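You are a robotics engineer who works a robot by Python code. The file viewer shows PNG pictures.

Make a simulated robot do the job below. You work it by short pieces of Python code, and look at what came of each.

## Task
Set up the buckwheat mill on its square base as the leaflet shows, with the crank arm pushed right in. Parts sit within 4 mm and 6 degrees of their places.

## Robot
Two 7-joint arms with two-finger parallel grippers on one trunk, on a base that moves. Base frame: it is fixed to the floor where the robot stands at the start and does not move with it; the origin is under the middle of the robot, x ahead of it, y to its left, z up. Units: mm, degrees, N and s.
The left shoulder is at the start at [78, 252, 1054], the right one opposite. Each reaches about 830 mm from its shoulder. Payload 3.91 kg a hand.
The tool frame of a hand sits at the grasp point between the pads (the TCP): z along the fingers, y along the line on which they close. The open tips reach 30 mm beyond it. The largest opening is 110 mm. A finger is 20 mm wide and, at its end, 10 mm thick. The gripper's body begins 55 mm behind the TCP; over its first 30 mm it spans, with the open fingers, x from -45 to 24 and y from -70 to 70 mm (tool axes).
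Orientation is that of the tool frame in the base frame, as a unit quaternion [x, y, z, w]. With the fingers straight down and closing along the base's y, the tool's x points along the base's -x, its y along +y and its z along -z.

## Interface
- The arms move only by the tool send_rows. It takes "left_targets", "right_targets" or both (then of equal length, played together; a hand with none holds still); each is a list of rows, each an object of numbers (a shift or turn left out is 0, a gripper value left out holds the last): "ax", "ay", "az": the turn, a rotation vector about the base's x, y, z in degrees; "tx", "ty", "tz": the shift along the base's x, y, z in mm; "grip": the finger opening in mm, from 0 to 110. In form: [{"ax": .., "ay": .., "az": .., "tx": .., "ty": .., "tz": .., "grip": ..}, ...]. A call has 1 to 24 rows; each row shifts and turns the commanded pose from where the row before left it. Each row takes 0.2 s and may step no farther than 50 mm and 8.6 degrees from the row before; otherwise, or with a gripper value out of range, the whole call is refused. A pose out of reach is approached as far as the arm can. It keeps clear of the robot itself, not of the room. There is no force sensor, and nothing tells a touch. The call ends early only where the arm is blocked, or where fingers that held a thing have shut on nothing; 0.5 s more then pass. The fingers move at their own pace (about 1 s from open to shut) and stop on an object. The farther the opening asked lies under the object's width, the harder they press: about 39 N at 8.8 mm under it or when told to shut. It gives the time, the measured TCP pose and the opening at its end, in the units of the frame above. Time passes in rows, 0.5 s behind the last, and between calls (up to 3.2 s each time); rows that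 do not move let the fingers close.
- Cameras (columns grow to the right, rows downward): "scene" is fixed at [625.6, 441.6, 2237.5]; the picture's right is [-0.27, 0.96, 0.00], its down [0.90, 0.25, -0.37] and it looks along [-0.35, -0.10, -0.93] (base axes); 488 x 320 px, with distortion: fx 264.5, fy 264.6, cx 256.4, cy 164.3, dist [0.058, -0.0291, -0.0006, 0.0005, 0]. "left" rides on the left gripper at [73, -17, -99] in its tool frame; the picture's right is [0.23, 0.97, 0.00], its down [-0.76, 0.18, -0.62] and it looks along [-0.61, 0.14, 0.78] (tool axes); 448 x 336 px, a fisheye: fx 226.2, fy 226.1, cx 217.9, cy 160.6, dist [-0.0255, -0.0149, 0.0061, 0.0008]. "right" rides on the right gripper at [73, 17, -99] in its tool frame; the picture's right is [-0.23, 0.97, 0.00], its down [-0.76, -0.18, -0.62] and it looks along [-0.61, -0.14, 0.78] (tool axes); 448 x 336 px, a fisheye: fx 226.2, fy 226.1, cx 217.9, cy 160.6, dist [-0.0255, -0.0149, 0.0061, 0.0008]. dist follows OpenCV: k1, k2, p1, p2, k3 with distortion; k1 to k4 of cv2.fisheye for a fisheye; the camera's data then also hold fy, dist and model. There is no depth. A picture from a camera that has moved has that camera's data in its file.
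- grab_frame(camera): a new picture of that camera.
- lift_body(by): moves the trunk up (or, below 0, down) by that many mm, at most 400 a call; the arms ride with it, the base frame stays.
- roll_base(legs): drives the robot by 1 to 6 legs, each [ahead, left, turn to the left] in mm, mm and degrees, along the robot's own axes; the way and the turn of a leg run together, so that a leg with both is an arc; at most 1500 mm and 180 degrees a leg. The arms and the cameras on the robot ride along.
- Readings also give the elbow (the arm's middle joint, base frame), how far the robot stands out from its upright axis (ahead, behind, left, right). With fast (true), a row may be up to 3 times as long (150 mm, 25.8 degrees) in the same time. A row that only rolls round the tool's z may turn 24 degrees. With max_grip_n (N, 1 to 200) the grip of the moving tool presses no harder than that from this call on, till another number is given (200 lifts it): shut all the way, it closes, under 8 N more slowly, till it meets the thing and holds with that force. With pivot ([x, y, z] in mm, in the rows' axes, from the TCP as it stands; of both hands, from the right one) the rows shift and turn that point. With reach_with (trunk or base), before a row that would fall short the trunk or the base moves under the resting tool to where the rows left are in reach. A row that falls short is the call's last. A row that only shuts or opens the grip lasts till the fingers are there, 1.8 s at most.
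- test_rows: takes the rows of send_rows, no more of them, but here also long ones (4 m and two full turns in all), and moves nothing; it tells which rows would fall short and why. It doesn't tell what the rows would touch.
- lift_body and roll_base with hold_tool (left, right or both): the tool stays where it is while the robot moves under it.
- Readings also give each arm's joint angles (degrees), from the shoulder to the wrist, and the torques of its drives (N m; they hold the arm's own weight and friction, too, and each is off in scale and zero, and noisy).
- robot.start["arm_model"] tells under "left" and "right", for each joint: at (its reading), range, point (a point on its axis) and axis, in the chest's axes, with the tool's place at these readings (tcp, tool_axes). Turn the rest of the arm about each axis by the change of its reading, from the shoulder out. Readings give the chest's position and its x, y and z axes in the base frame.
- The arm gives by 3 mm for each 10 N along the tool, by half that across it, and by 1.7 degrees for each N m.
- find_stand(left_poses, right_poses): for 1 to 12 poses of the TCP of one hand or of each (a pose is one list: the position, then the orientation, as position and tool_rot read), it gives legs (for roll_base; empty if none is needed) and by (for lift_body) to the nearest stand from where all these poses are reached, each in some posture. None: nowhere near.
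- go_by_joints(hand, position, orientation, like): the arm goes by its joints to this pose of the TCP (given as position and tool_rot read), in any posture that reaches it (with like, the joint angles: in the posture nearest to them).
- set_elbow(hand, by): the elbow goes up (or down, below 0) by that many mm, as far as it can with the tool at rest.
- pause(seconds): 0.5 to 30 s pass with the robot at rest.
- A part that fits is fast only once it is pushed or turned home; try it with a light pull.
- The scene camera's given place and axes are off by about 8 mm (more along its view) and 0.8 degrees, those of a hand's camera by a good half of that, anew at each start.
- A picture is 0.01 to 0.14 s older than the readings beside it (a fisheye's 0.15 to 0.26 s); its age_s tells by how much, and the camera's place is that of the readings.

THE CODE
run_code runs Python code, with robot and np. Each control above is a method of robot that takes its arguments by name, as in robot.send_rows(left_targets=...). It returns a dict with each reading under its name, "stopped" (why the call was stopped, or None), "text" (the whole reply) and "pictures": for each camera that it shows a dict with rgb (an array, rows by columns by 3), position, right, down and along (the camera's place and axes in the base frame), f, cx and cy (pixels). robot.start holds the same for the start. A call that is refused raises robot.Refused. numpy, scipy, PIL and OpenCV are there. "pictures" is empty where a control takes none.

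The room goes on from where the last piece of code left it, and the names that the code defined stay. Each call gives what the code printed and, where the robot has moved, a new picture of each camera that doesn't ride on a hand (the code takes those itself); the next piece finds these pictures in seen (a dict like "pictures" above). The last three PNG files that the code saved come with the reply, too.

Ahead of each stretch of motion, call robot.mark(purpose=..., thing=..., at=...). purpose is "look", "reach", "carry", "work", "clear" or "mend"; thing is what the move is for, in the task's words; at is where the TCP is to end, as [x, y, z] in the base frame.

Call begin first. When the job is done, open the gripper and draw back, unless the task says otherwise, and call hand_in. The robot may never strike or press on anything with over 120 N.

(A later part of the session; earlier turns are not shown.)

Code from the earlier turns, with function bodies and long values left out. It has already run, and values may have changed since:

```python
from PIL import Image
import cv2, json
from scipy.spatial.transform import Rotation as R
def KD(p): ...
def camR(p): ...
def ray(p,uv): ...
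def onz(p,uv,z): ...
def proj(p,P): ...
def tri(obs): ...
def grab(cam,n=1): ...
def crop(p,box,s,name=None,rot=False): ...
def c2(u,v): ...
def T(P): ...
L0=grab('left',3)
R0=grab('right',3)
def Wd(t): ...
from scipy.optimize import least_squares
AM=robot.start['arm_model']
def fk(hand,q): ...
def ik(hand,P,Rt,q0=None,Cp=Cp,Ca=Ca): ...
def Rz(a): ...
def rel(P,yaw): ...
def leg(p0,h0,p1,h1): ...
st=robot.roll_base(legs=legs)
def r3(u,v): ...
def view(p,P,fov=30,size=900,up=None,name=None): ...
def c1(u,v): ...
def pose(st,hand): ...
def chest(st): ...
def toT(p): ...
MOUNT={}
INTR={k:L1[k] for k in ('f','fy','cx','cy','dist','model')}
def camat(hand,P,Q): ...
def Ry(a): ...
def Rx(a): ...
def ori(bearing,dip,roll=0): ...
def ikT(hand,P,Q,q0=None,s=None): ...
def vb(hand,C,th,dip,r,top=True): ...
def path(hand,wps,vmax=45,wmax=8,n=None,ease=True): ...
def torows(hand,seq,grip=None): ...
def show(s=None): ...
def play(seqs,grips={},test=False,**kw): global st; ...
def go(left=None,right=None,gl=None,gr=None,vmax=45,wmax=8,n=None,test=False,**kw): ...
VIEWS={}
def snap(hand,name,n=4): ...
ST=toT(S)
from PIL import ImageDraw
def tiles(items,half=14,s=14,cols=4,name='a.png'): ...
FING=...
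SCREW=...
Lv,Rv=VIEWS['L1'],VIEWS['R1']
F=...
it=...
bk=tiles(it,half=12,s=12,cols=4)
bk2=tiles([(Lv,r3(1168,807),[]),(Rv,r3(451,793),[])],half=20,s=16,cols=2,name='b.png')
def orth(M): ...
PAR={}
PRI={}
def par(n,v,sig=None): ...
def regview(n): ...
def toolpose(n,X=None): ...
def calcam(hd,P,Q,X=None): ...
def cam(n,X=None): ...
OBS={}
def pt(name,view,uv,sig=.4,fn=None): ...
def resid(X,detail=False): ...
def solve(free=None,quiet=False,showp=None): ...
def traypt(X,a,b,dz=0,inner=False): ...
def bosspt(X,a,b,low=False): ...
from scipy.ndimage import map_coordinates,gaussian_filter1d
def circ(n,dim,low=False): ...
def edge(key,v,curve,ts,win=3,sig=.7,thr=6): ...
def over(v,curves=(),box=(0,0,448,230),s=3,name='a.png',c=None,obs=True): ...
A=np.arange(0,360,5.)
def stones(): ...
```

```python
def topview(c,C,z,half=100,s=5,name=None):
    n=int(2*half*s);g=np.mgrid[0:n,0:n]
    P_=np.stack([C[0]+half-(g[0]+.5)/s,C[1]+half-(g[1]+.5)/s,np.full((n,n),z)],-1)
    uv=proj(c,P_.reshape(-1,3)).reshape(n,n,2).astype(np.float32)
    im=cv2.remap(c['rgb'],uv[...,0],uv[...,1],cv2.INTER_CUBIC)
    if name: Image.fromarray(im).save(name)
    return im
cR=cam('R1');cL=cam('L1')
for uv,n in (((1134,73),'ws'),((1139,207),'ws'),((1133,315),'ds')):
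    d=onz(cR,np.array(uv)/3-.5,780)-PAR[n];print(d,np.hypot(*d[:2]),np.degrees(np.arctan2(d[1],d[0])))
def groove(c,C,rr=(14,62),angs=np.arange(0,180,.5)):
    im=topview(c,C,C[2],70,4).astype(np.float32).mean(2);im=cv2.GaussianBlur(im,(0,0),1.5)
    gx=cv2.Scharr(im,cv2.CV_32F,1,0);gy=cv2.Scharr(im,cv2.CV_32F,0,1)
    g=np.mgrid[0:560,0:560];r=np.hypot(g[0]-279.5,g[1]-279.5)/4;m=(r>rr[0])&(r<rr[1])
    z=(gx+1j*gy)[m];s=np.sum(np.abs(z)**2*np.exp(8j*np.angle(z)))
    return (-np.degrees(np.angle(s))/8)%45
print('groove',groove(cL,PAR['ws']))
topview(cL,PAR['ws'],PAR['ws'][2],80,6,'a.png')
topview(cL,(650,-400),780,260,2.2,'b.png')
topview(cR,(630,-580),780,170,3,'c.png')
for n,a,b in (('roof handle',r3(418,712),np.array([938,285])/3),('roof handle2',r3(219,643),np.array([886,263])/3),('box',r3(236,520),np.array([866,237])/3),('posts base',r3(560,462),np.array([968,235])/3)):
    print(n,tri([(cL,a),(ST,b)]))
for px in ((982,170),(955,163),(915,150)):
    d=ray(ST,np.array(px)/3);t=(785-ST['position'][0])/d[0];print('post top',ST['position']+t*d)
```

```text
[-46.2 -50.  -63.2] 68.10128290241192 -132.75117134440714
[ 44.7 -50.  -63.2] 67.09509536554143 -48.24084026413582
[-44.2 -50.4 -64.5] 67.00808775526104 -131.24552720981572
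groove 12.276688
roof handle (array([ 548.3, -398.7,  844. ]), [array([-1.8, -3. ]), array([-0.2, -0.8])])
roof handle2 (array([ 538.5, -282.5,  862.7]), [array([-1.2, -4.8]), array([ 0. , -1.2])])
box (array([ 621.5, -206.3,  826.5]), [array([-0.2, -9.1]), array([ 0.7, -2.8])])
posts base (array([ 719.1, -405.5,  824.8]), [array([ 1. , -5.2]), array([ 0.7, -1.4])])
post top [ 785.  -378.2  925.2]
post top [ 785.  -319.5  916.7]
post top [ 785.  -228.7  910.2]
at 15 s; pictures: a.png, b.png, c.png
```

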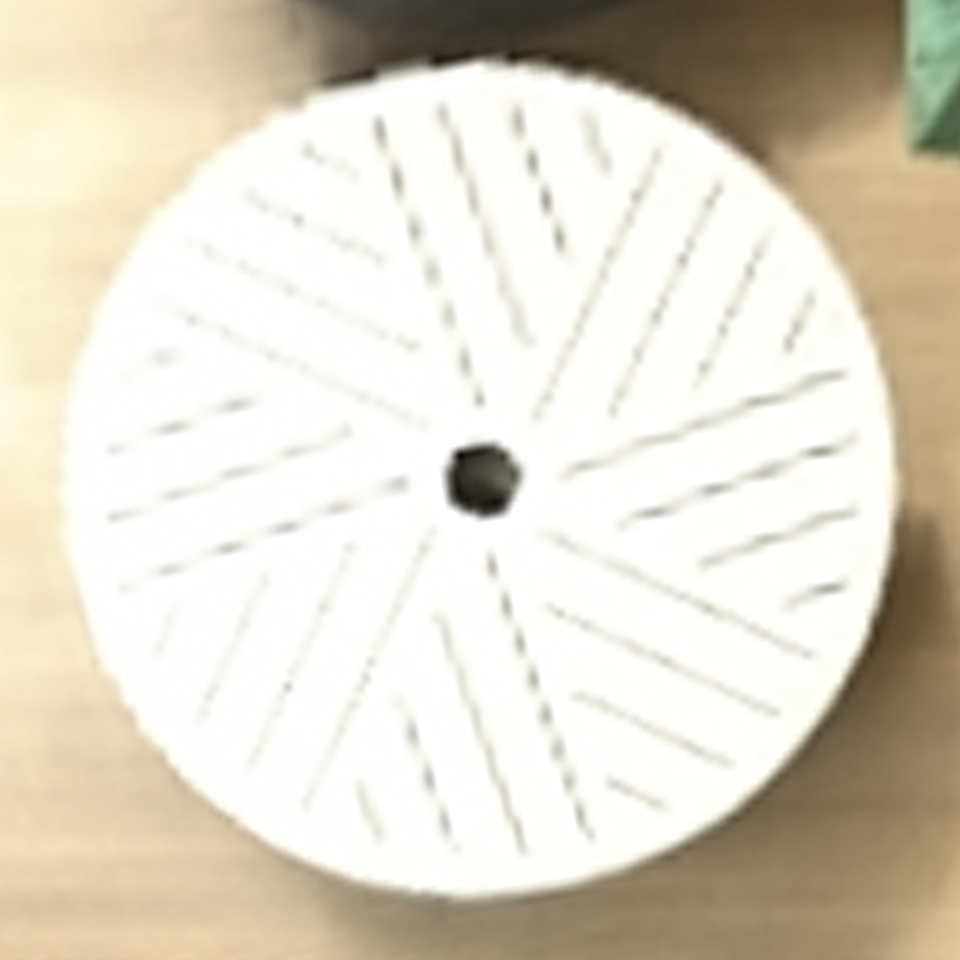

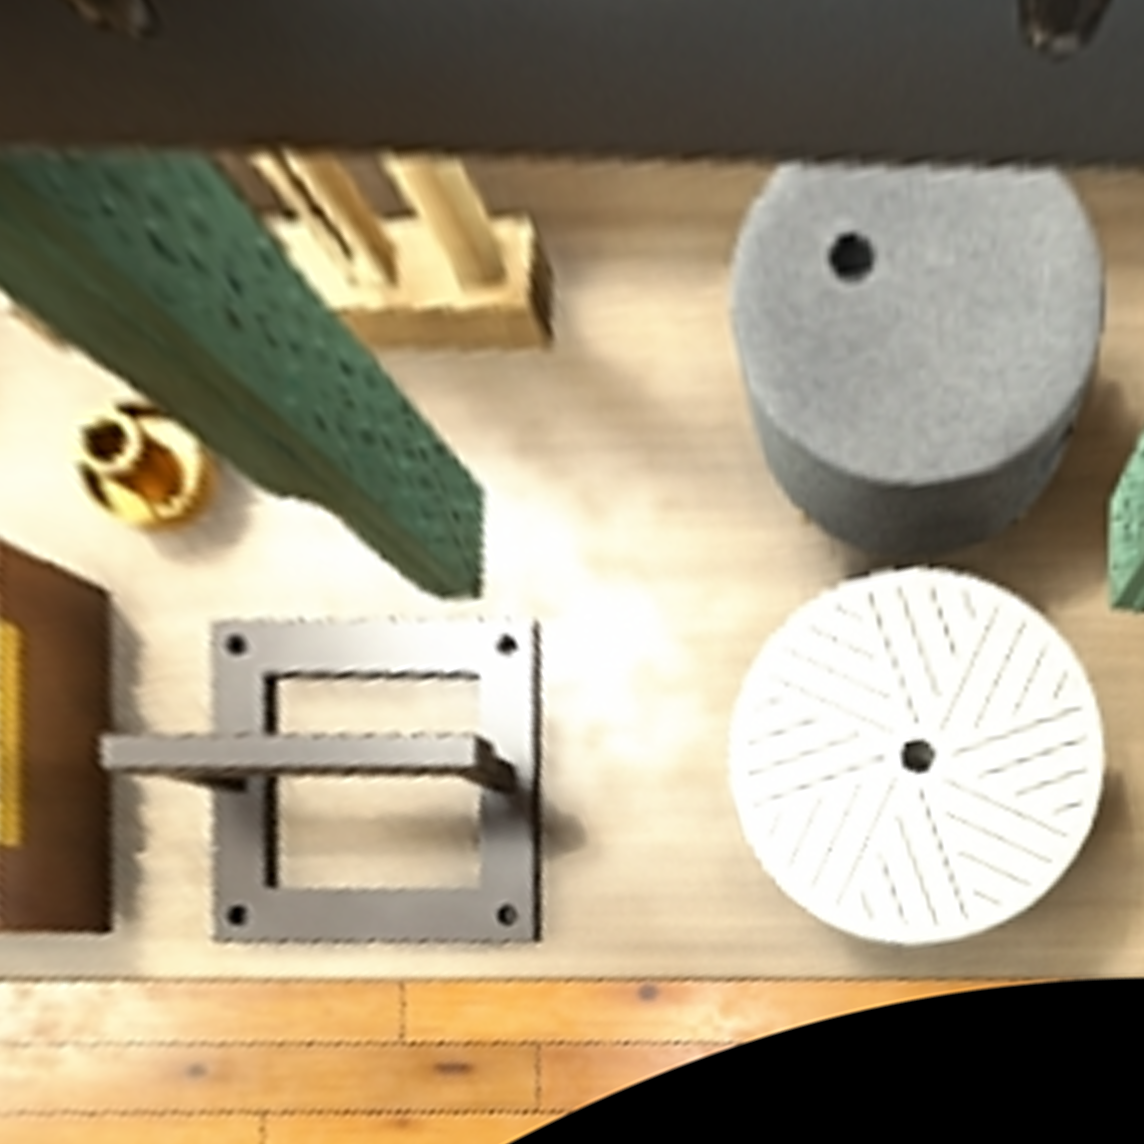

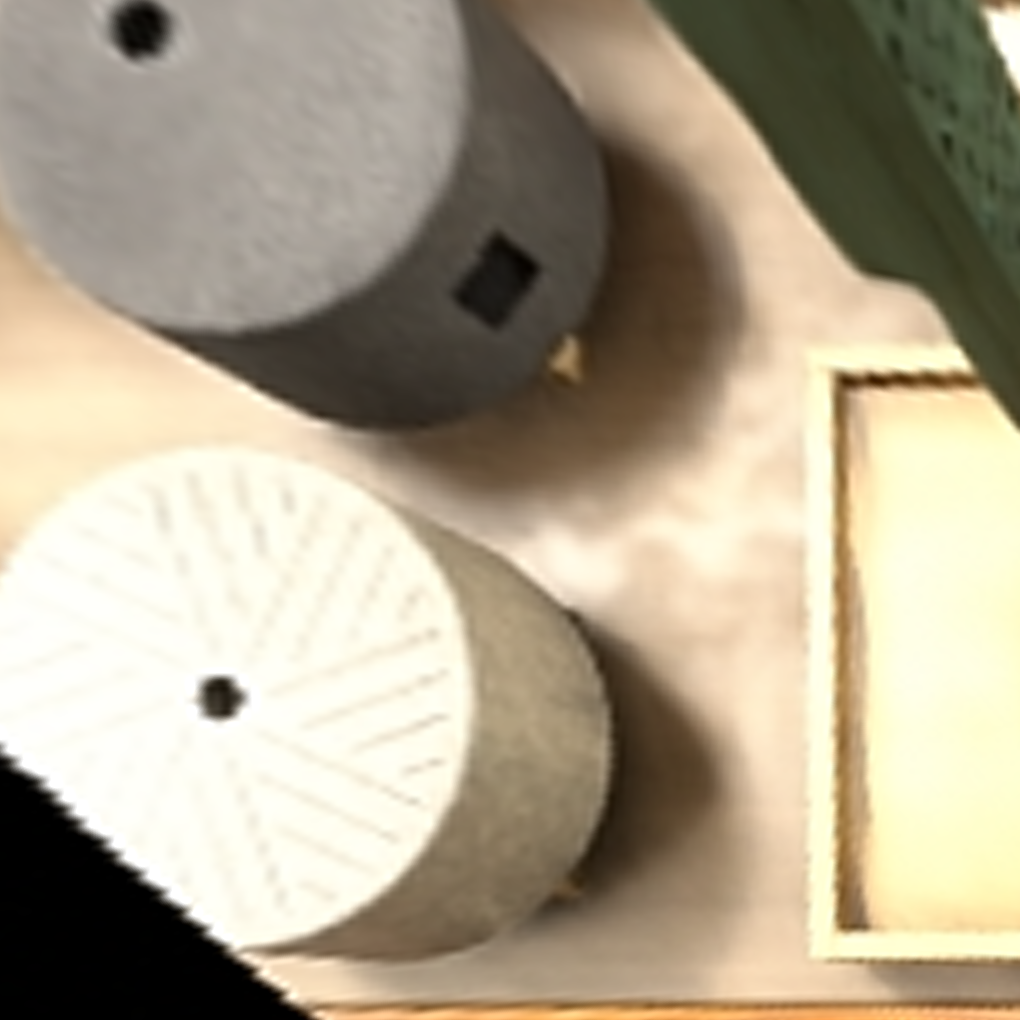

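```python
def ikz(hand,P,Q,ez,q0=None,s=None,shift=(0,0,0)):
    s=s or st;c,a=chest(s);c=c+shift;m=AM[hand];lo,hi=np.array(m['range']).T;Rt=Q.as_matrix()
    q0=np.array(q0 if q0 is not None else [110,35,-80,110,-85,70,-40.])
    def f(q):
        p,Rm,pts=fk(hand,q)
        return np.r_[a@p+c-P,R.from_matrix(a@Rm@Rt.T).as_rotvec()*300,((a@pts[3]+c)[2]-ez)*.02]
    r=least_squares(f,np.clip(q0,lo+2.1,hi-2.1),bounds=(lo+2,hi-2))
    return r.x.round().astype(int).tolist(),round(float(np.linalg.norm(r.fun[:6])),1),(a@fk(hand,r.x)[2][3]+c).round().astype(int).tolist()
for C,ths in (((548,-554,840),(0,10)),((574,-789,842),(-20,-10,25,35)),((717,-554,840),(8,)),((574,-789,895),(-47,-35,-20,8,43))):
    for th in ths:
        print(C,th,*[ikz(hd,*vb(hd,C,th,50,72),1050) for hd in ('left','right')])
Cw=np.array([548.2,-553.8,840])
hl=vb('left',Cw+[0,0,70],5,50,100);hr=vb('right',Cw+[0,0,70],5,50,100)
n=max(len(path('left',[hl])),len(path('right',[hr])))
for a,b in zip(path('left',[hl],n=n),path('right',[hr],n=n)):
    print(a[0].round(),b[0].round(),round(np.linalg.norm(camat('left',*a)['position']-camat('right',*b)['position'])),ikz('left',*a,1060),ikz('right',*b,1060))
r=go(left=[hl],right=[hr],gl=100,gr=100,test=True)
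```

```text
(548, -554, 840) 0 ([126, 77, -107, 128, -67, 49, -52], 0.0, [341, -140, 1050]) ([124, 20, -103, 116, -101, 39, 9], 0.0, [548, -1050, 1050])
(548, -554, 840) 10 ([128, 81, -110, 135, -77, 44, -36], 0.0, [318, -133, 1050]) ([123, 19, -102, 109, -83, 39, -16], 0.0, [549, -1045, 1050])
(574, -789, 842) -20 ([123, 30, -102, 105, -64, 47, -48], 0.0, [540, -322, 1050]) ([125, 64, -107, 137, -104, 39, 5], 0.0, [392, -1251, 1050])
(574, -789, 842) -10 ([124, 33, -102, 113, -76, 42, -28], 0.0, [532, -305, 1050]) ([124, 63, -105, 131, -86, 40, -19], 0.0, [398, -1247, 1050])
(574, -789, 842) 25 ([124, 31, -105, 134, -131, 51, 53], 0.0, [536, -314, 1050]) ([124, 49, -102, 106, -54, 62, -73], 0.0, [462, -1197, 1050])
(574, -789, 842) 35 ([124, 26, -105, 136, -138, 61, 70], 0.0, [547, -340, 1050]) ([124, 44, -102, 98, -50, 69, -83], 0.0, [483, -1173, 1050])
(717, -554, 840) 8 ([124, 58, -103, 97, -57, 51, -57], 0.0, [440, -193, 1050]) ([124, 8, -104, 68, -51, 50, -56], 0.0, [559, -985, 1050])
(574, -789, 895) -47 ([122, 18, -92, 82, -51, 77, -77], 0.0, [562, -390, 1050]) ([115, 55, -84, 142, -116, 65, 46], 49.2, [436, -1219, 1028])
(574, -789, 895) -35 ([122, 24, -92, 93, -55, 67, -63], 0.0, [552, -352, 1050]) ([117, 62, -86, 142, -108, 55, 28], 24.7, [402, -1244, 1037])
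(574, -789, 895) -20 ([122, 31, -92, 106, -65, 56, -42], 0.0, [537, -316, 1050]) ([122, 66, -92, 139, -94, 48, 3], 0.0, [385, -1254, 1050])
(574, -789, 895) 8 ([122, 36, -92, 126, -99, 49, 12], 0.0, [523, -289, 1050]) ([122, 58, -92, 119, -63, 58, -47], 0.0, [421, -1232, 1050])
(574, -789, 895) 43 ([123, 23, -93, 139, -131, 76, 75], 0.0, [554, -360, 1050]) ([122, 40, -91, 94, -51, 83, -84], 0.0, [496, -1157, 1050])
[ 543. -523. 1013.] [ 613. -800. 1073.] 284 ([123, 45, -60, 124, -71, 113, -92], 0.0, [493, -246, 1069]) ([121, 44, -63, 141, -128, 79, -92], 0.0, [480, -1177, 1060])
[ 543. -518. 1006.] [ 609. -791. 1063.] 267 ([121, 46, -59, 124, -70, 111, -88], 0.0, [486, -237, 1060]) ([122, 41, -64, 140, -126, 83, -85], 0.0, [492, -1162, 1060])
[ 543. -514. 1000.] [ 606. -781. 1052.] 251 ([121, 49, -61, 125, -69, 108, -85], 0.0, [475, -225, 1060]) ([122, 38, -64, 138, -123, 86, -78], 0.0, [502, -1148, 1060])
[ 542. -509.  993.] [ 602. -772. 1041.] 237 ([121, 52, -63, 125, -68, 105, -82], 0.0, [464, -214, 1060]) ([122, 35, -65, 136, -120, 88, -71], 0.0, [511, -1135, 1060])
[ 542. -505.  986.] [ 598. -762. 1031.] 225 ([121, 55, -65, 125, -67, 101, -79], 0.0, [452, -203, 1060]) ([122, 33, -65, 135, -117, 89, -64], 0.0, [517, -1124, 1060])
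[ 542. -501.  980.] [ 595. -753. 1020.] 214 ([121, 58, -67, 125, -66, 97, -76], 0.0, [439, -193, 1060]) ([122, 31, -67, 133, -115, 89, -58], 0.0, [522, -1115, 1060])
[ 542. -496.  973.] [ 591. -743. 1010.] 206 ([122, 61, -69, 126, -65, 94, -73], 0.0, [426, -183, 1060]) ([122, 30, -68, 131, -112, 88, -51], 0.0, [526, -1107, 1060])
[ 541. -492.  966.] [ 588. -734.  999.] 199 ([122, 64, -71, 126, -65, 90, -70], 0.0, [413, -174, 1060]) ([122, 29, -69, 129, -109, 87, -45], 0.0, [529, -1101, 1060])
[ 541. -487.  960.] [ 584. -724.  989.] 194 ([122, 66, -73, 126, -64, 87, -68], 0.0, [399, -166, 1060]) ([122, 28, -71, 127, -106, 84, -40], 0.0, [531, -1096, 1060])
[ 541. -483.  953.] [ 580. -715.  978.] 191 ([123, 69, -76, 127, -63, 83, -65], 0.0, [386, -159, 1060]) ([123, 27, -73, 125, -103, 81, -34], 0.0, [532, -1093, 1060])
[ 541. -478.  946.] [ 577. -705.  968.] 190 ([123, 72, -78, 128, -63, 79, -62], 0.0, [372, -152, 1060]) ([123, 27, -75, 124, -100, 78, -29], 0.0, [534, -1090, 1060])
[ 541. -474.  940.] [ 573. -696.  957.] 191 ([124, 74, -81, 128, -62, 76, -59], 0.0, [358, -146, 1060]) ([123, 27, -77, 122, -97, 73, -24], 0.0, [534, -1088, 1060])
[ 540. -470.  933.] [ 570. -687.  947.] 194 ([125, 77, -85, 129, -62, 72, -57], 0.0, [344, -141, 1060]) ([123, 26, -80, 121, -95, 69, -20], 0.0, [535, -1087, 1060])
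[ 540. -465.  927.] [ 566. -677.  936.] 198 ([127, 79, -88, 129, -62, 68, -54], 0.0, [330, -137, 1060]) ([123, 26, -83, 119, -92, 64, -16], 0.0, [535, -1086, 1060])
[ 540. -461.  920.] [ 562. -668.  926.] 204 ([129, 82, -93, 130, -61, 64, -51], 0.0, [317, -133, 1060]) ([124, 26, -86, 118, -89, 58, -12], 0.0, [536, -1085, 1060])
[ 540. -456.  913.] [ 559. -658.  915.] 211 ([134, 84, -100, 131, -61, 61, -48], 0.0, [304, -130, 1060]) ([124, 26, -89, 117, -86, 52, -8], 0.0, [536, -1083, 1060])
[ 539. -454.  910.] [ 557. -653.  910.] 215 ([138, 85, -105, 131, -62, 59, -46], 0.0, [297, -128, 1060]) ([124, 26, -91, 116, -85, 49, -7], 0.0, [537, -1082, 1060])
rows 17
every row is in reach
at 15 s; pictures: scene
```

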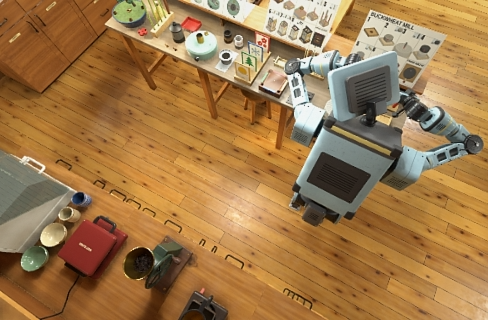

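```python
robot.mark(purpose='reach',thing='light lower millstone',at=Wd(vb('right',Cw,5,50,75)[0]).tolist())
go(left=[hl],right=[hr])
def snap2(i):
    for hd in ('left','right'):
        nm=hd[0].upper()+str(i);snap(hd,nm);regview(nm)
snap2(3)
def trayc():
    t=np.linspace(-1,1,25)
    return [traypt(PAR,t,s) for s in (-1,1)]+[traypt(PAR,s,t) for s in (-1,1)]
over('L3',stones()+trayc(),box=(0,0,448,300),name='a.png');over('R3',stones()+trayc(),box=(0,0,448,300),name='b.png')
```

```text
rows 17
t 18.8 stopped None {"left joints allow a turn about the tool's z of": [120.0, -210.0], "right joints allow a turn about the tool's z of": [190.0, -160.0]}
left P [ 540.  -453.5  910.2] off [0.5 0.6 0.2] rot off [-0.1 -0.1  0.2] open 109.9 elbow [ 296. -130. 1044.]
   q [100.3, 84.8, -66.4, 131.2, -64.0, 61.5, -44.3] tau [8.63, 5.29, 6.96, 0.34, 0.22, -0.46, -0.09]
right P [ 556.  -651.9  909.8] off [-0.9  1.5 -0.2] rot off [-0.3  0.2 -0.2] open 109.9 elbow [  514. -1038.   901.]
   q [92.3, 16.7, -57.4, 116.2, -102.6, 82.1, -8.8] tau [14.91, -1.42, 6.56, 3.77, -0.16, -0.45, 0.19]
chest [ 214.1 -708.  1064.7]
at 19 s; pictures: scene, a.png, b.png
```

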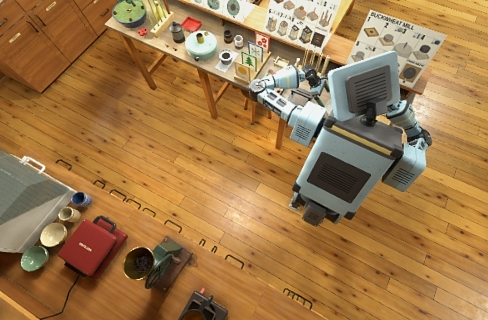

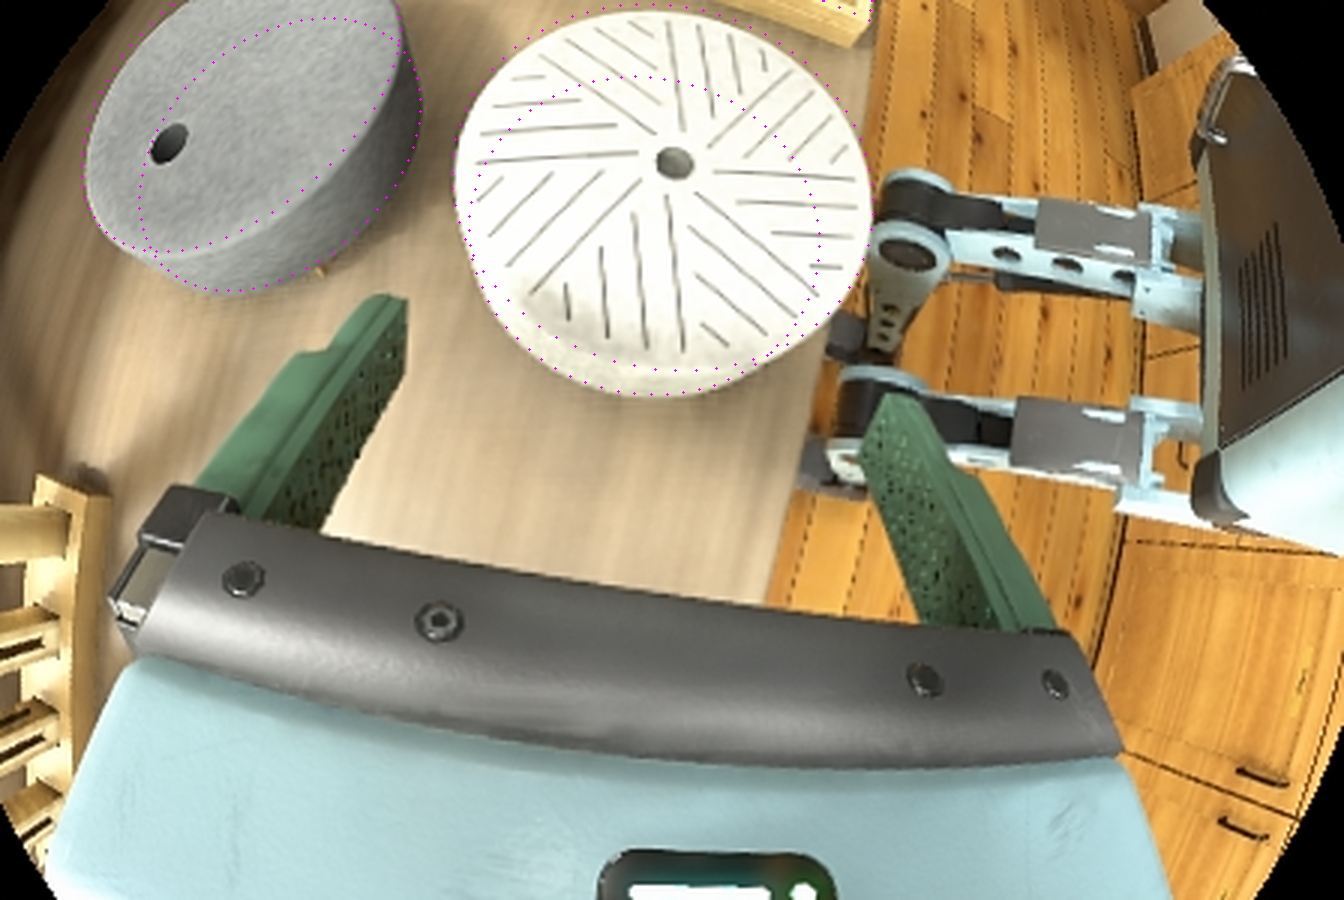

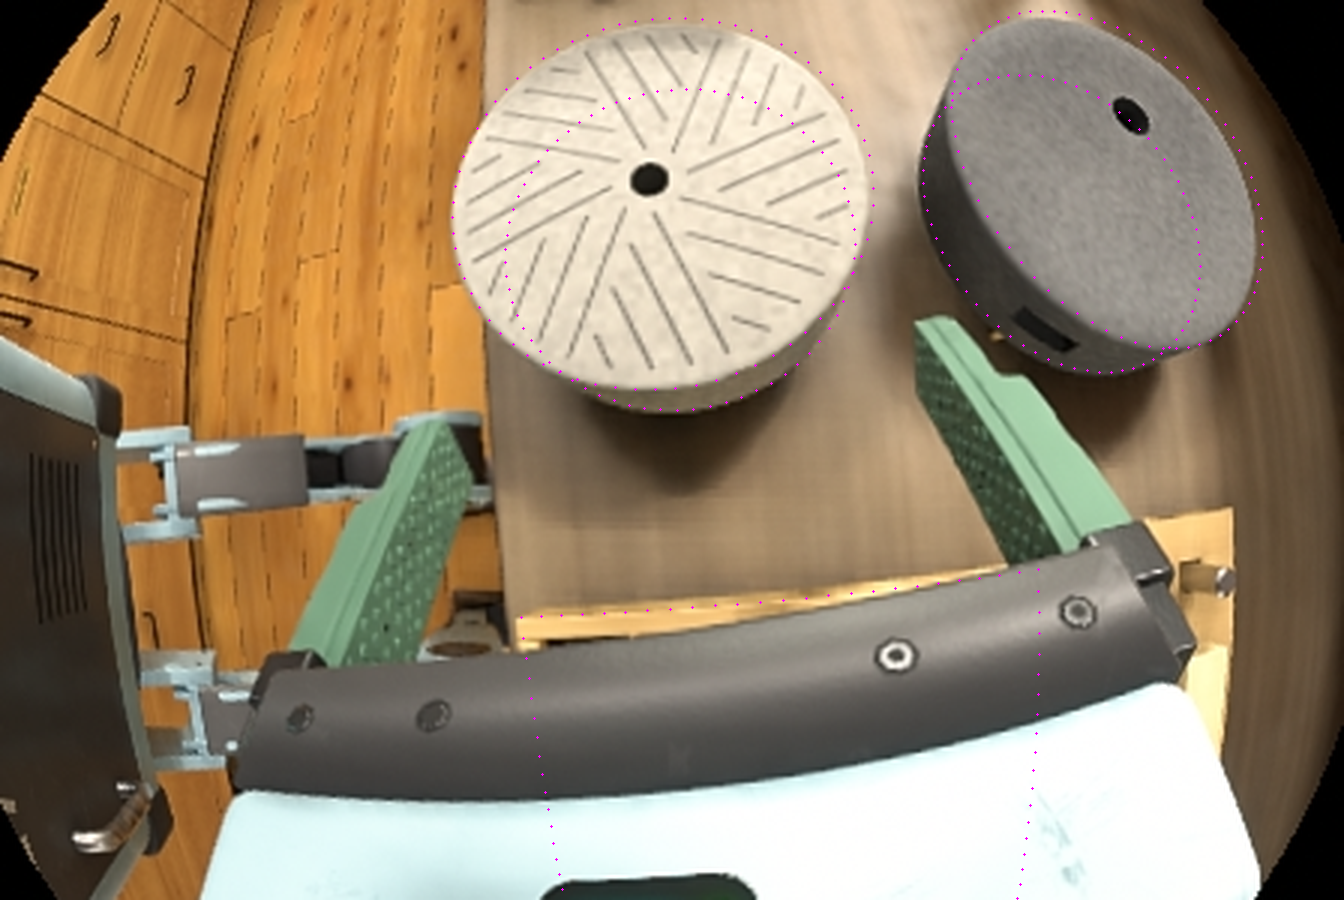

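```python
def blob(v,uv,r=9):
    im=VIEWS[v]['rgb'].astype(float).mean(2);uv=np.array(uv,float);g=np.mgrid[0:336,0:448]
    for _ in range(3):
        d=np.hypot(g[1]-uv[0],g[0]-uv[1]);bg=np.median(im[(d>r)&(d<r+2)]);m=d<=r
        fg=im[m].min();dark=im[m&(im<(bg+fg)/2)];fg=np.percentile(dark,75)
        w=np.clip((bg-im-.15*(bg-fg))/(.7*(bg-fg)),0,1)*m;uv=np.array([(w*g[1]).sum(),(w*g[0]).sum()])/w.sum()
    return uv
for v,a,b in (('L3',(675,162),(169,143)),('R3',(649,178),(1130,115))):
    pt('ws',v,blob(v,np.array(a)/3,8.5),.3);pt('feed',v,blob(v,np.array(b)/3,10),.3)
par('groove',[20,4.3,10],[5,2,2])
def gro(n='ws',gn='groove'):
    def f(X,t):
        k=np.floor(t/100);s=t-100*k;a=np.radians(X[gn][0]+45*k);o=-X['groove'][1]
        q=np.c_[s*np.cos(a)-o*np.sin(a),s*np.sin(a)+o*np.cos(a),0*s]
        if len(X[n])>3: q=R.from_rotvec([X[n][3],X[n][4],0],degrees=True).apply(q)
        return X[n][:3]+q
    return f
def ridge(key,v,curve,ts,win=2.5,sig=.6):
    ts=np.array(ts,float);c=cam(v);uv=proj(c,curve(PAR,ts));tg=proj(c,curve(PAR,ts+1e-3))-uv
    tg/=np.linalg.norm(tg,axis=1)[:,None];nr=np.c_[-tg[:,1],tg[:,0]]
    s=np.arange(-win-1,win+1.01,.125);im=c['rgb'].astype(float).mean(2);prof=0
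    for o in (-2,-1,0,1,2):
        q=uv[:,None]+s[None,:,None]*nr[:,None]+o*tg[:,None]
        prof=prof+map_coordinates(im,[q[...,1],q[...,0]],order=3,mode='nearest')/5
    g=gaussian_filter1d(prof,3,axis=1);g=np.median(g,axis=1)[:,None]-g
    g[:,np.abs(s)>win]=0;i=g.argmax(1);ok=(g.max(1)>6)&(np.abs(s[i])<win-.1)&(uv[:,1]>3)
    OBS[(key,v)]=(v,lambda X,t=ts[ok]:curve(X,t),(uv+s[i][:,None]*nr)[ok],nr[ok],sig)
GT=[100*k+s for k in range(8) for s in (18,37,56)]
solve(quiet=True)
for it_ in range(2):
    w=3 if it_==0 else 2
    edge('wtop','L3',circ('ws','wdim'),np.arange(-190,10,12),w)
    edge('wtop','R3',circ('ws','wdim'),np.arange(0,360,12),w)
    edge('wlow','R3',circ('ws','wdim',True),np.arange(-120,-50,10),w)
    edge('wlow','L3',circ('ws','wdim',True),np.arange(60,130,10),w)
    edge('dtop','L3',circ('ds','ddim'),np.arange(0,260,12),w)
    edge('dtop','R3',circ('ds','ddim'),np.arange(0,360,12),w)
    edge('dlow','R3',circ('ds','ddim',True),np.arange(-210,-100,10),w)
    edge('dlow','L3',circ('ds','ddim',True),np.arange(100,210,10),w)
    for v in ('L1','L3','R3'): ridge('gro',v,gro(),GT)
    edge('trayL','R3',lambda X,t:traypt(X,t,1),np.linspace(-.9,.5,8),w)
    solve(quiet=it_==0)
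topview(cam('R3'),PAR['ws'],PAR['ws'][2],80,6,'a.png')
view(cam('R3'),(755,-712,805),25,800,name='b.png');
view(cam('L3'),PAR['ws'],12,600,name='c.png');
```

```text
m_left [-0.82, 0.64, -3.59, -0.59, 0.6, 0.36] +- [0.5, 0.3, 0.7, 0.1, 0.1, 0.1]
m_right [4.91, -2.78, -3.72, 0.3, 0.98, 0.45] +- [0.5, 0.3, 0.7, 0.1, 0.1, 0.1]
fing [9.47, 55.37, 29.71] +- [0.1, 0.3, 0.5]
screw [22.91, 45.36, 24.86, -63.91] +- [0.7, 0.6, 0.3, 0.7]
v_L1 [0.25, 0.24, 0.08, -0.02, -0.06, 0.03] +- [0.5, 0.5, 0.5, 0.1, 0.1, 0.1]
v_R1 [0.41, -0.02, 0.01, -0.03, -0.01, -0.01] +- [0.6, 0.6, 0.6, 0.1, 0.1, 0.1]
v_R2 [-0.36, 0.02, -1.06, 0.0, 0.06, -0.02] +- [0.7, 0.6, 1.0, 0.1, 0.1, 0.1]
ws [546.75, -553.59, 843.33] +- [0.4, 0.4, 0.9]
wdim [69.03, 51.93] +- [0.2, 0.9]
ds [716.45, -553.12, 841.83] +- [0.7, 0.5, 1.0]
ddim [69.1, 50.4] +- [0.2, 0.6]
feed [733.5, -528.84, 838.66] +- [0.8, 0.6, 1.0]
chole [753.68, -826.61, 809.17] +- [1.5, 0.7, 1.7]
htop [753.36, -868.38, 865.31] +- [3.2, 1.8, 3.1]
tray [572.44, -788.62, 804.79, -0.09] +- [0.6, 0.6, 1.2, 0.2]
tdim [94.93, 7.0, 25.13] +- [0.4, 5.0, 2.5]
boss [19.13, -3.17, 7.93] +- [0.2, 1.0, 1.2]
lBL [815.13, -493.53, 919.4] +- [15.8, 17.4, 8.3]
lBR [824.38, -895.69, 914.69] +- [3.9, 2.0, 2.4]
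l4 [953.59, -797.38, 1135.46] +- [4.5, 1.7, 1.8]
l5 [892.28, -491.62, 1022.08] +- [15.3, 13.9, 3.3]
shelfT [829.26, -968.91, 906.63] +- [4.9, 3.2, 2.9]
shelfB [820.23, -964.05, 895.64] +- [4.7, 3.1, 3.0]
ldot [832.41, -839.06, 930.98] +- [3.5, 1.5, 2.0]
v_L3 [-0.38, 0.04, 0.4, -0.03, 0.04, -0.06] +- [0.5, 0.6, 0.5, 0.1, 0.1, 0.1]
v_R3 [0.08, -0.29, 0.29, 0.05, -0.07, 0.05] +- [0.5, 0.5, 0.5, 0.1, 0.1, 0.1]
groove [20.22, 3.9, 10.0] +- [0.3, 0.2, 2.0]
big: {('prior', 'm_right'): 1.4}
at 19 s; pictures: a.png, b.png, c.png
```

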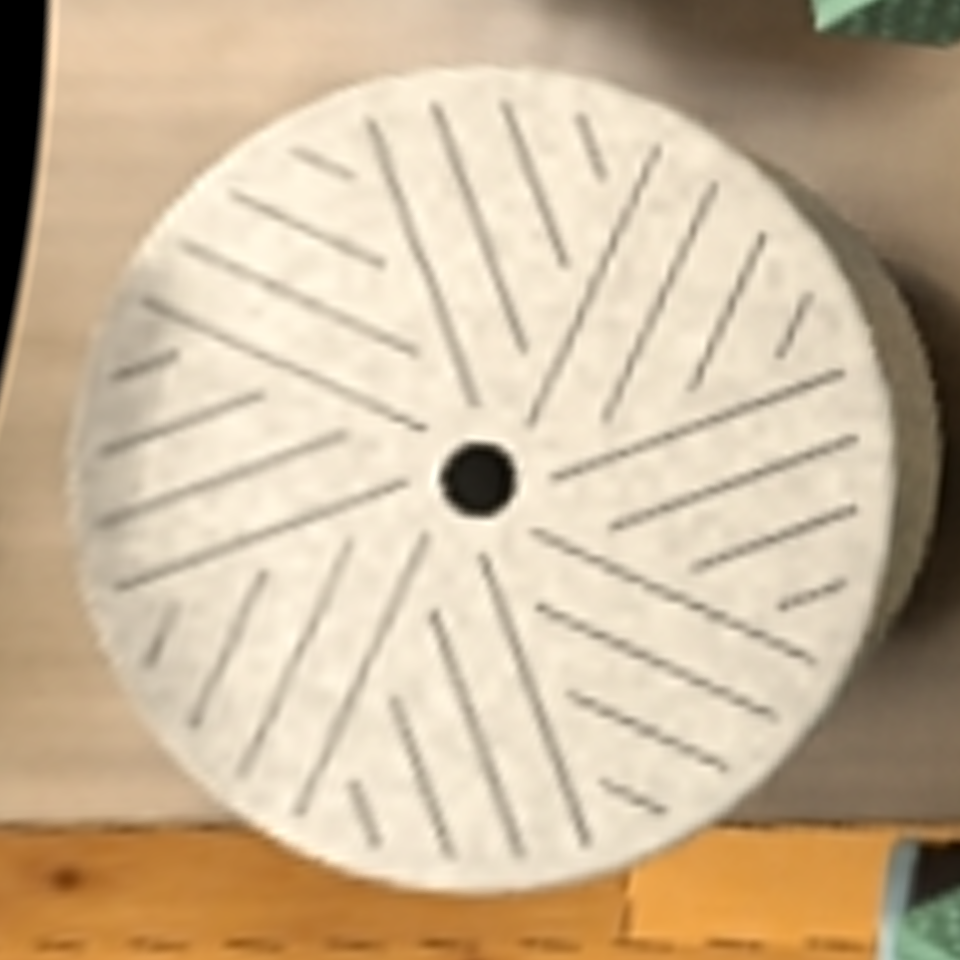

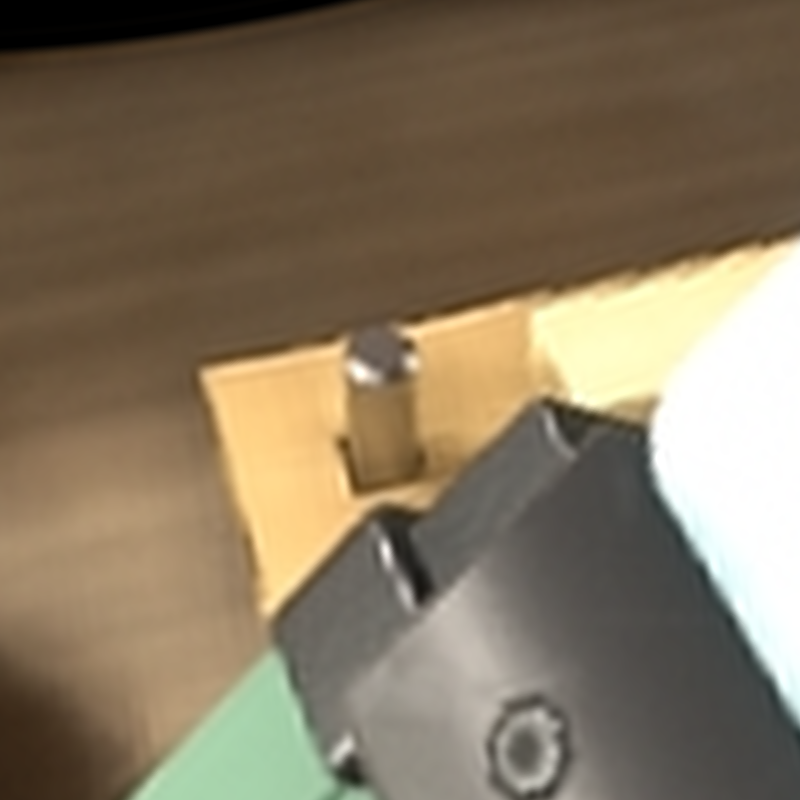

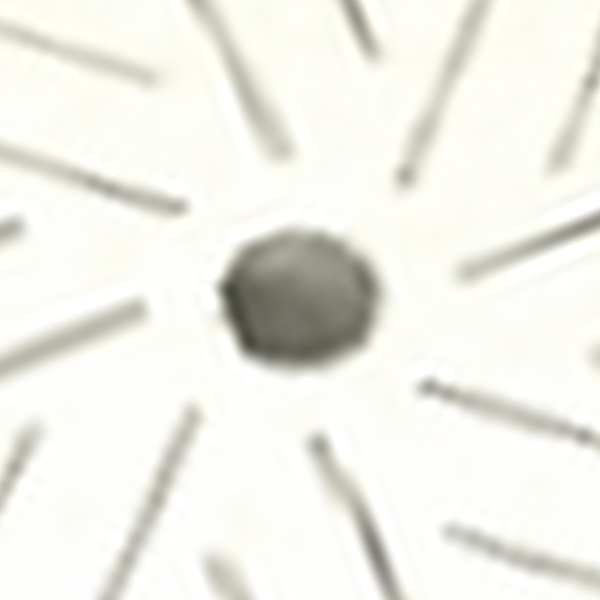

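```python
for hd in ('left','right'): par('k_'+hd,[0,0,0],[.4,.8,.8])
def calcam(hd,P,Q,X=None):
    X=X or PAR;m=X['m_'+hd];k=X['k_'+hd]
    M=(Q*R.from_rotvec(m[3:],degrees=True)*MOUNT[hd][1]).as_matrix()
    return dict(INTR,f=INTR['f']*(1+k[0]/100),fy=INTR['fy']*(1+k[0]/100),cx=INTR['cx']+k[1],cy=INTR['cy']+k[2],position=np.array(P)+Q.apply(MOUNT[hd][0]+m[:3]),right=M[:,0],down=M[:,1],along=M[:,2])
solve(showp=['m_left','m_right','k_left','k_right','ws','wdim','ds','ddim','tray','fing'])
Cw=np.r_[PAR['ws'][:2],838.]
def both(C,th,r,dip=50): return {hd:vb(hd,C,th,dip,r) for hd in ('left','right')}
def seq2(lst): return {hd:[b[hd] for b in lst] for hd in ('left','right')}
prof=[(58,98,106),(35,94,102),(14,90,102),(3,86,102),(0,81,98),(0,77,98),(0,74,93),(0,71,93),(0,68.5,93)]
sq=seq2([both(Cw+[0,0,dz],5,r) for dz,r,g in prof]);gg=[g for _,_,g in prof]
r=play(sq,{'left':gg,'right':gg},test=True)
if 'every row is in reach' in r['text']:
    play(sq,{'left':gg,'right':gg})
    snap2(4)
    over('L4',stones()+trayc(),box=(0,0,448,300),name='a.png');over('R4',stones()+trayc(),box=(0,0,448,300),name='b.png')
```

```text
m_left [-1.35, 0.54, -2.7, -0.56, 0.46, 0.37] +- [0.5, 0.3, 0.8, 0.2, 0.2, 0.2]
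m_right [4.39, -2.68, -2.83, 0.35, 0.76, 0.49] +- [0.6, 0.3, 0.8, 0.2, 0.2, 0.1]
fing [9.44, 55.25, 29.73] +- [0.1, 0.3, 0.5]
ws [546.67, -553.54, 843.22] +- [0.5, 0.4, 0.8]
wdim [69.06, 51.93] +- [0.2, 0.9]
ds [716.37, -553.0, 841.86] +- [0.7, 0.5, 1.0]
ddim [69.16, 50.47] +- [0.2, 0.6]
tray [572.31, -788.75, 804.79, -0.12] +- [0.7, 0.6, 1.2, 0.2]
k_left [-0.4, -0.47, 0.38] +- [0.2, 0.8, 0.7]
k_right [-0.36, 0.23, 0.67] +- [0.2, 0.7, 0.7]
big: {}
every row is in reach
t 20.7 stopped None {"left joints allow a turn about the tool's z of": [130.0, -210.0], "right joints allow a turn about the tool's z of": [210.0, -160.0]}
left P [ 540.7 -476.8  839.4] off [0.1 8.5 1.4] rot off [0.8 0.3 0.1] open 95.1 elbow [ 320. -134. 1020.]
   q [92.3, 79.9, -71.3, 131.2, -76.1, 53.5, -42.3] tau [9.63, -2.79, 7.68, 6.65, 2.21, -3.56, 0.04]
right P [ 553.9 -628.7  836.5] off [ 1.3 -6.9 -1.5] rot off [-1.3 -0.1 -0.2] open 95.4 elbow [  496. -1024.   871.]
   q [86.2, 15.0, -63.8, 112.4, -111.1, 77.0, -12.5] tau [13.38, -11.28, 5.13, 5.73, 0.19, -4.75, 0.28]
chest [ 213.6 -708.2 1064.7]
at 21 s; pictures: scene, a.png, b.png
```

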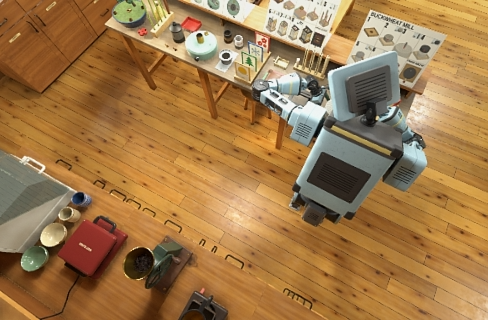

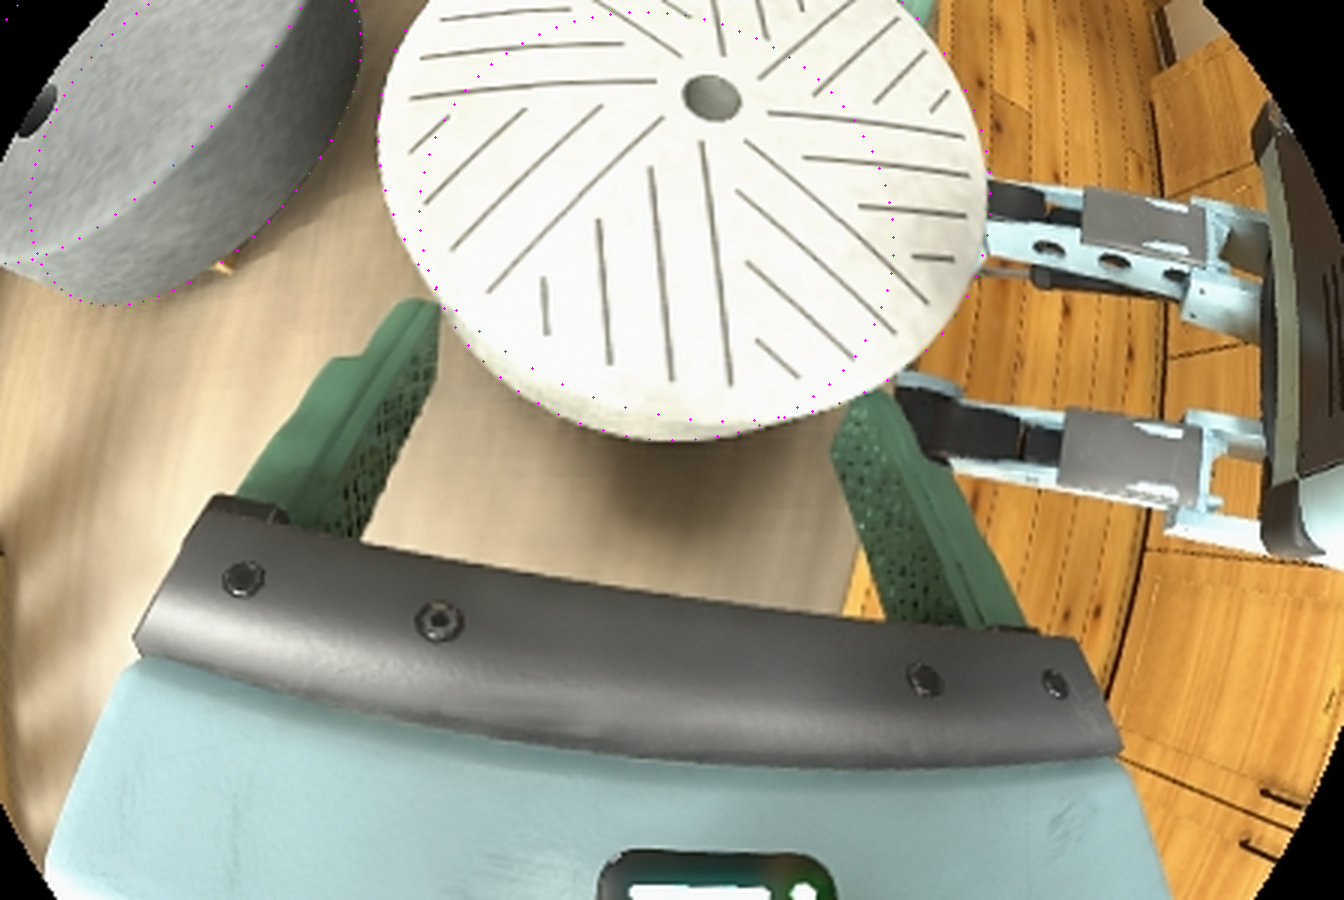

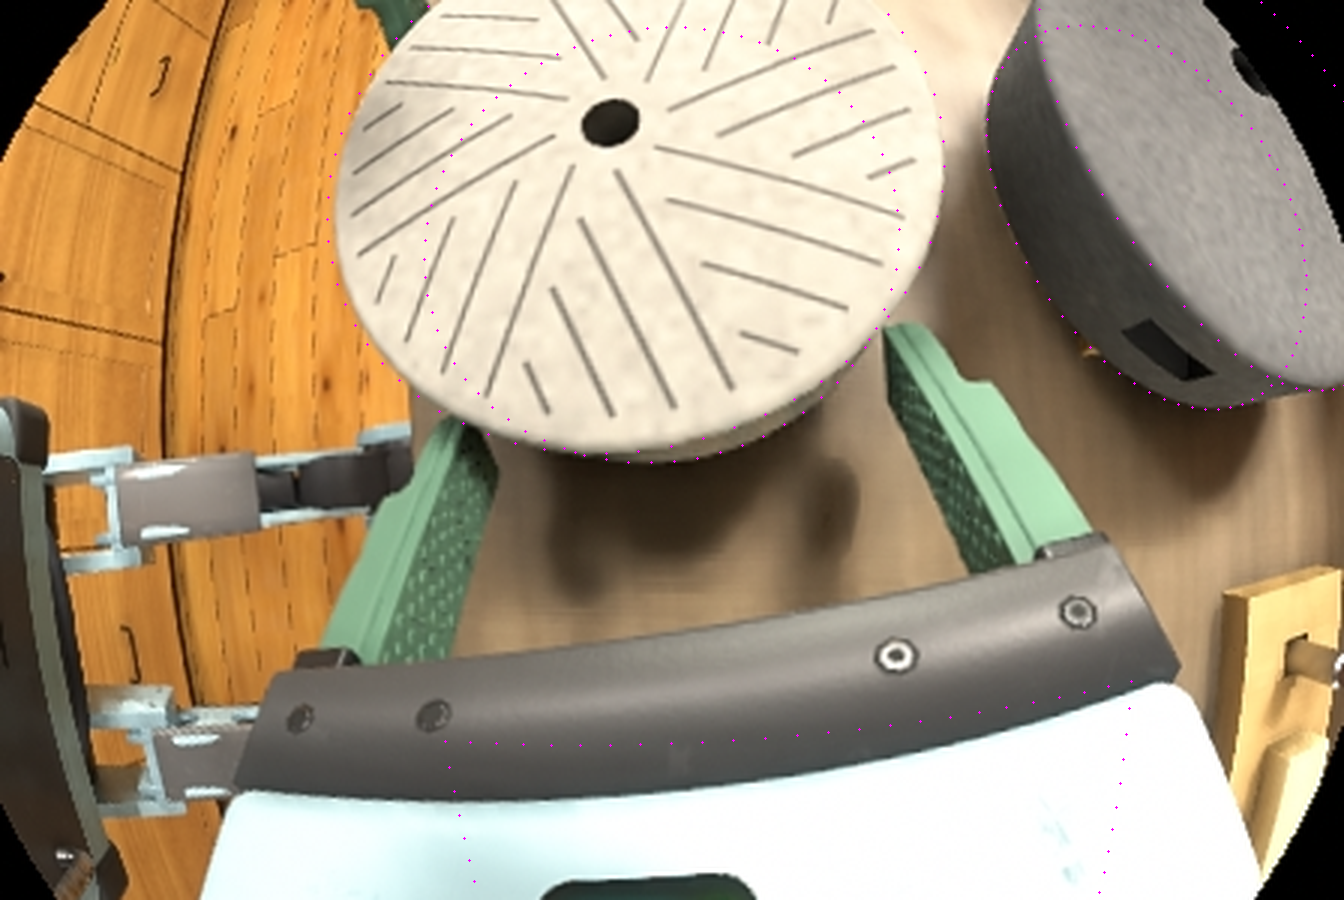

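```python
Ct=np.r_[PAR['tray'][:2],840.]
robot.mark(purpose='carry',thing='light lower millstone onto the square base',at=Wd(vb('right',Ct,-15,50,75)[0]).tolist())
play(seq2([both(Cw+[0,0,dz],5,68.5) for dz in (4,12,22,32,38)]))
snap2(5)
for v,a in (('L',(711,98)),('R',(610,122))):
    print(v,blob(v+'4',np.array(a)/3,12),blob(v+'5',np.array(a)/3,12))
over('L5',trayc(),box=(0,0,448,300),name='a.png');over('R5',trayc(),box=(0,0,448,300),name='b.png')
```

```text
t 22.2 stopped None {"left joints allow a turn about the tool's z of": [130.0, -210.0], "right joints allow a turn about the tool's z of": [200.0, -160.0]}
left P [ 542.1 -485.9  875.2] off [ 1.4 -0.6 -0.8] rot off [0.  0.1 0.1] open 93.3 elbow [ 323. -136. 1029.]
   q [95.5, 79.7, -67.7, 132.7, -72.6, 56.8, -39.0] tau [7.5, 6.47, 7.01, 0.93, 0.39, -0.67, -0.06]
right P [ 551.1 -620.6  874.3] off [-1.6  1.2 -1.7] rot off [-0.2 -0.1  0.1] open 92.6 elbow [  510. -1016.   888.]
   q [89.6, 12.9, -61.6, 113.0, -108.5, 79.2, -9.5] tau [13.82, -1.2, 6.7, 4.79, -0.13, -0.66, 0.12]
chest [ 214.1 -708.1 1064.7]
L [236.8  32.3] [238.2  32.5]
R [203.1  40.6] [196.5  25.3]
at 22 s; pictures: scene, a.png, b.png
```

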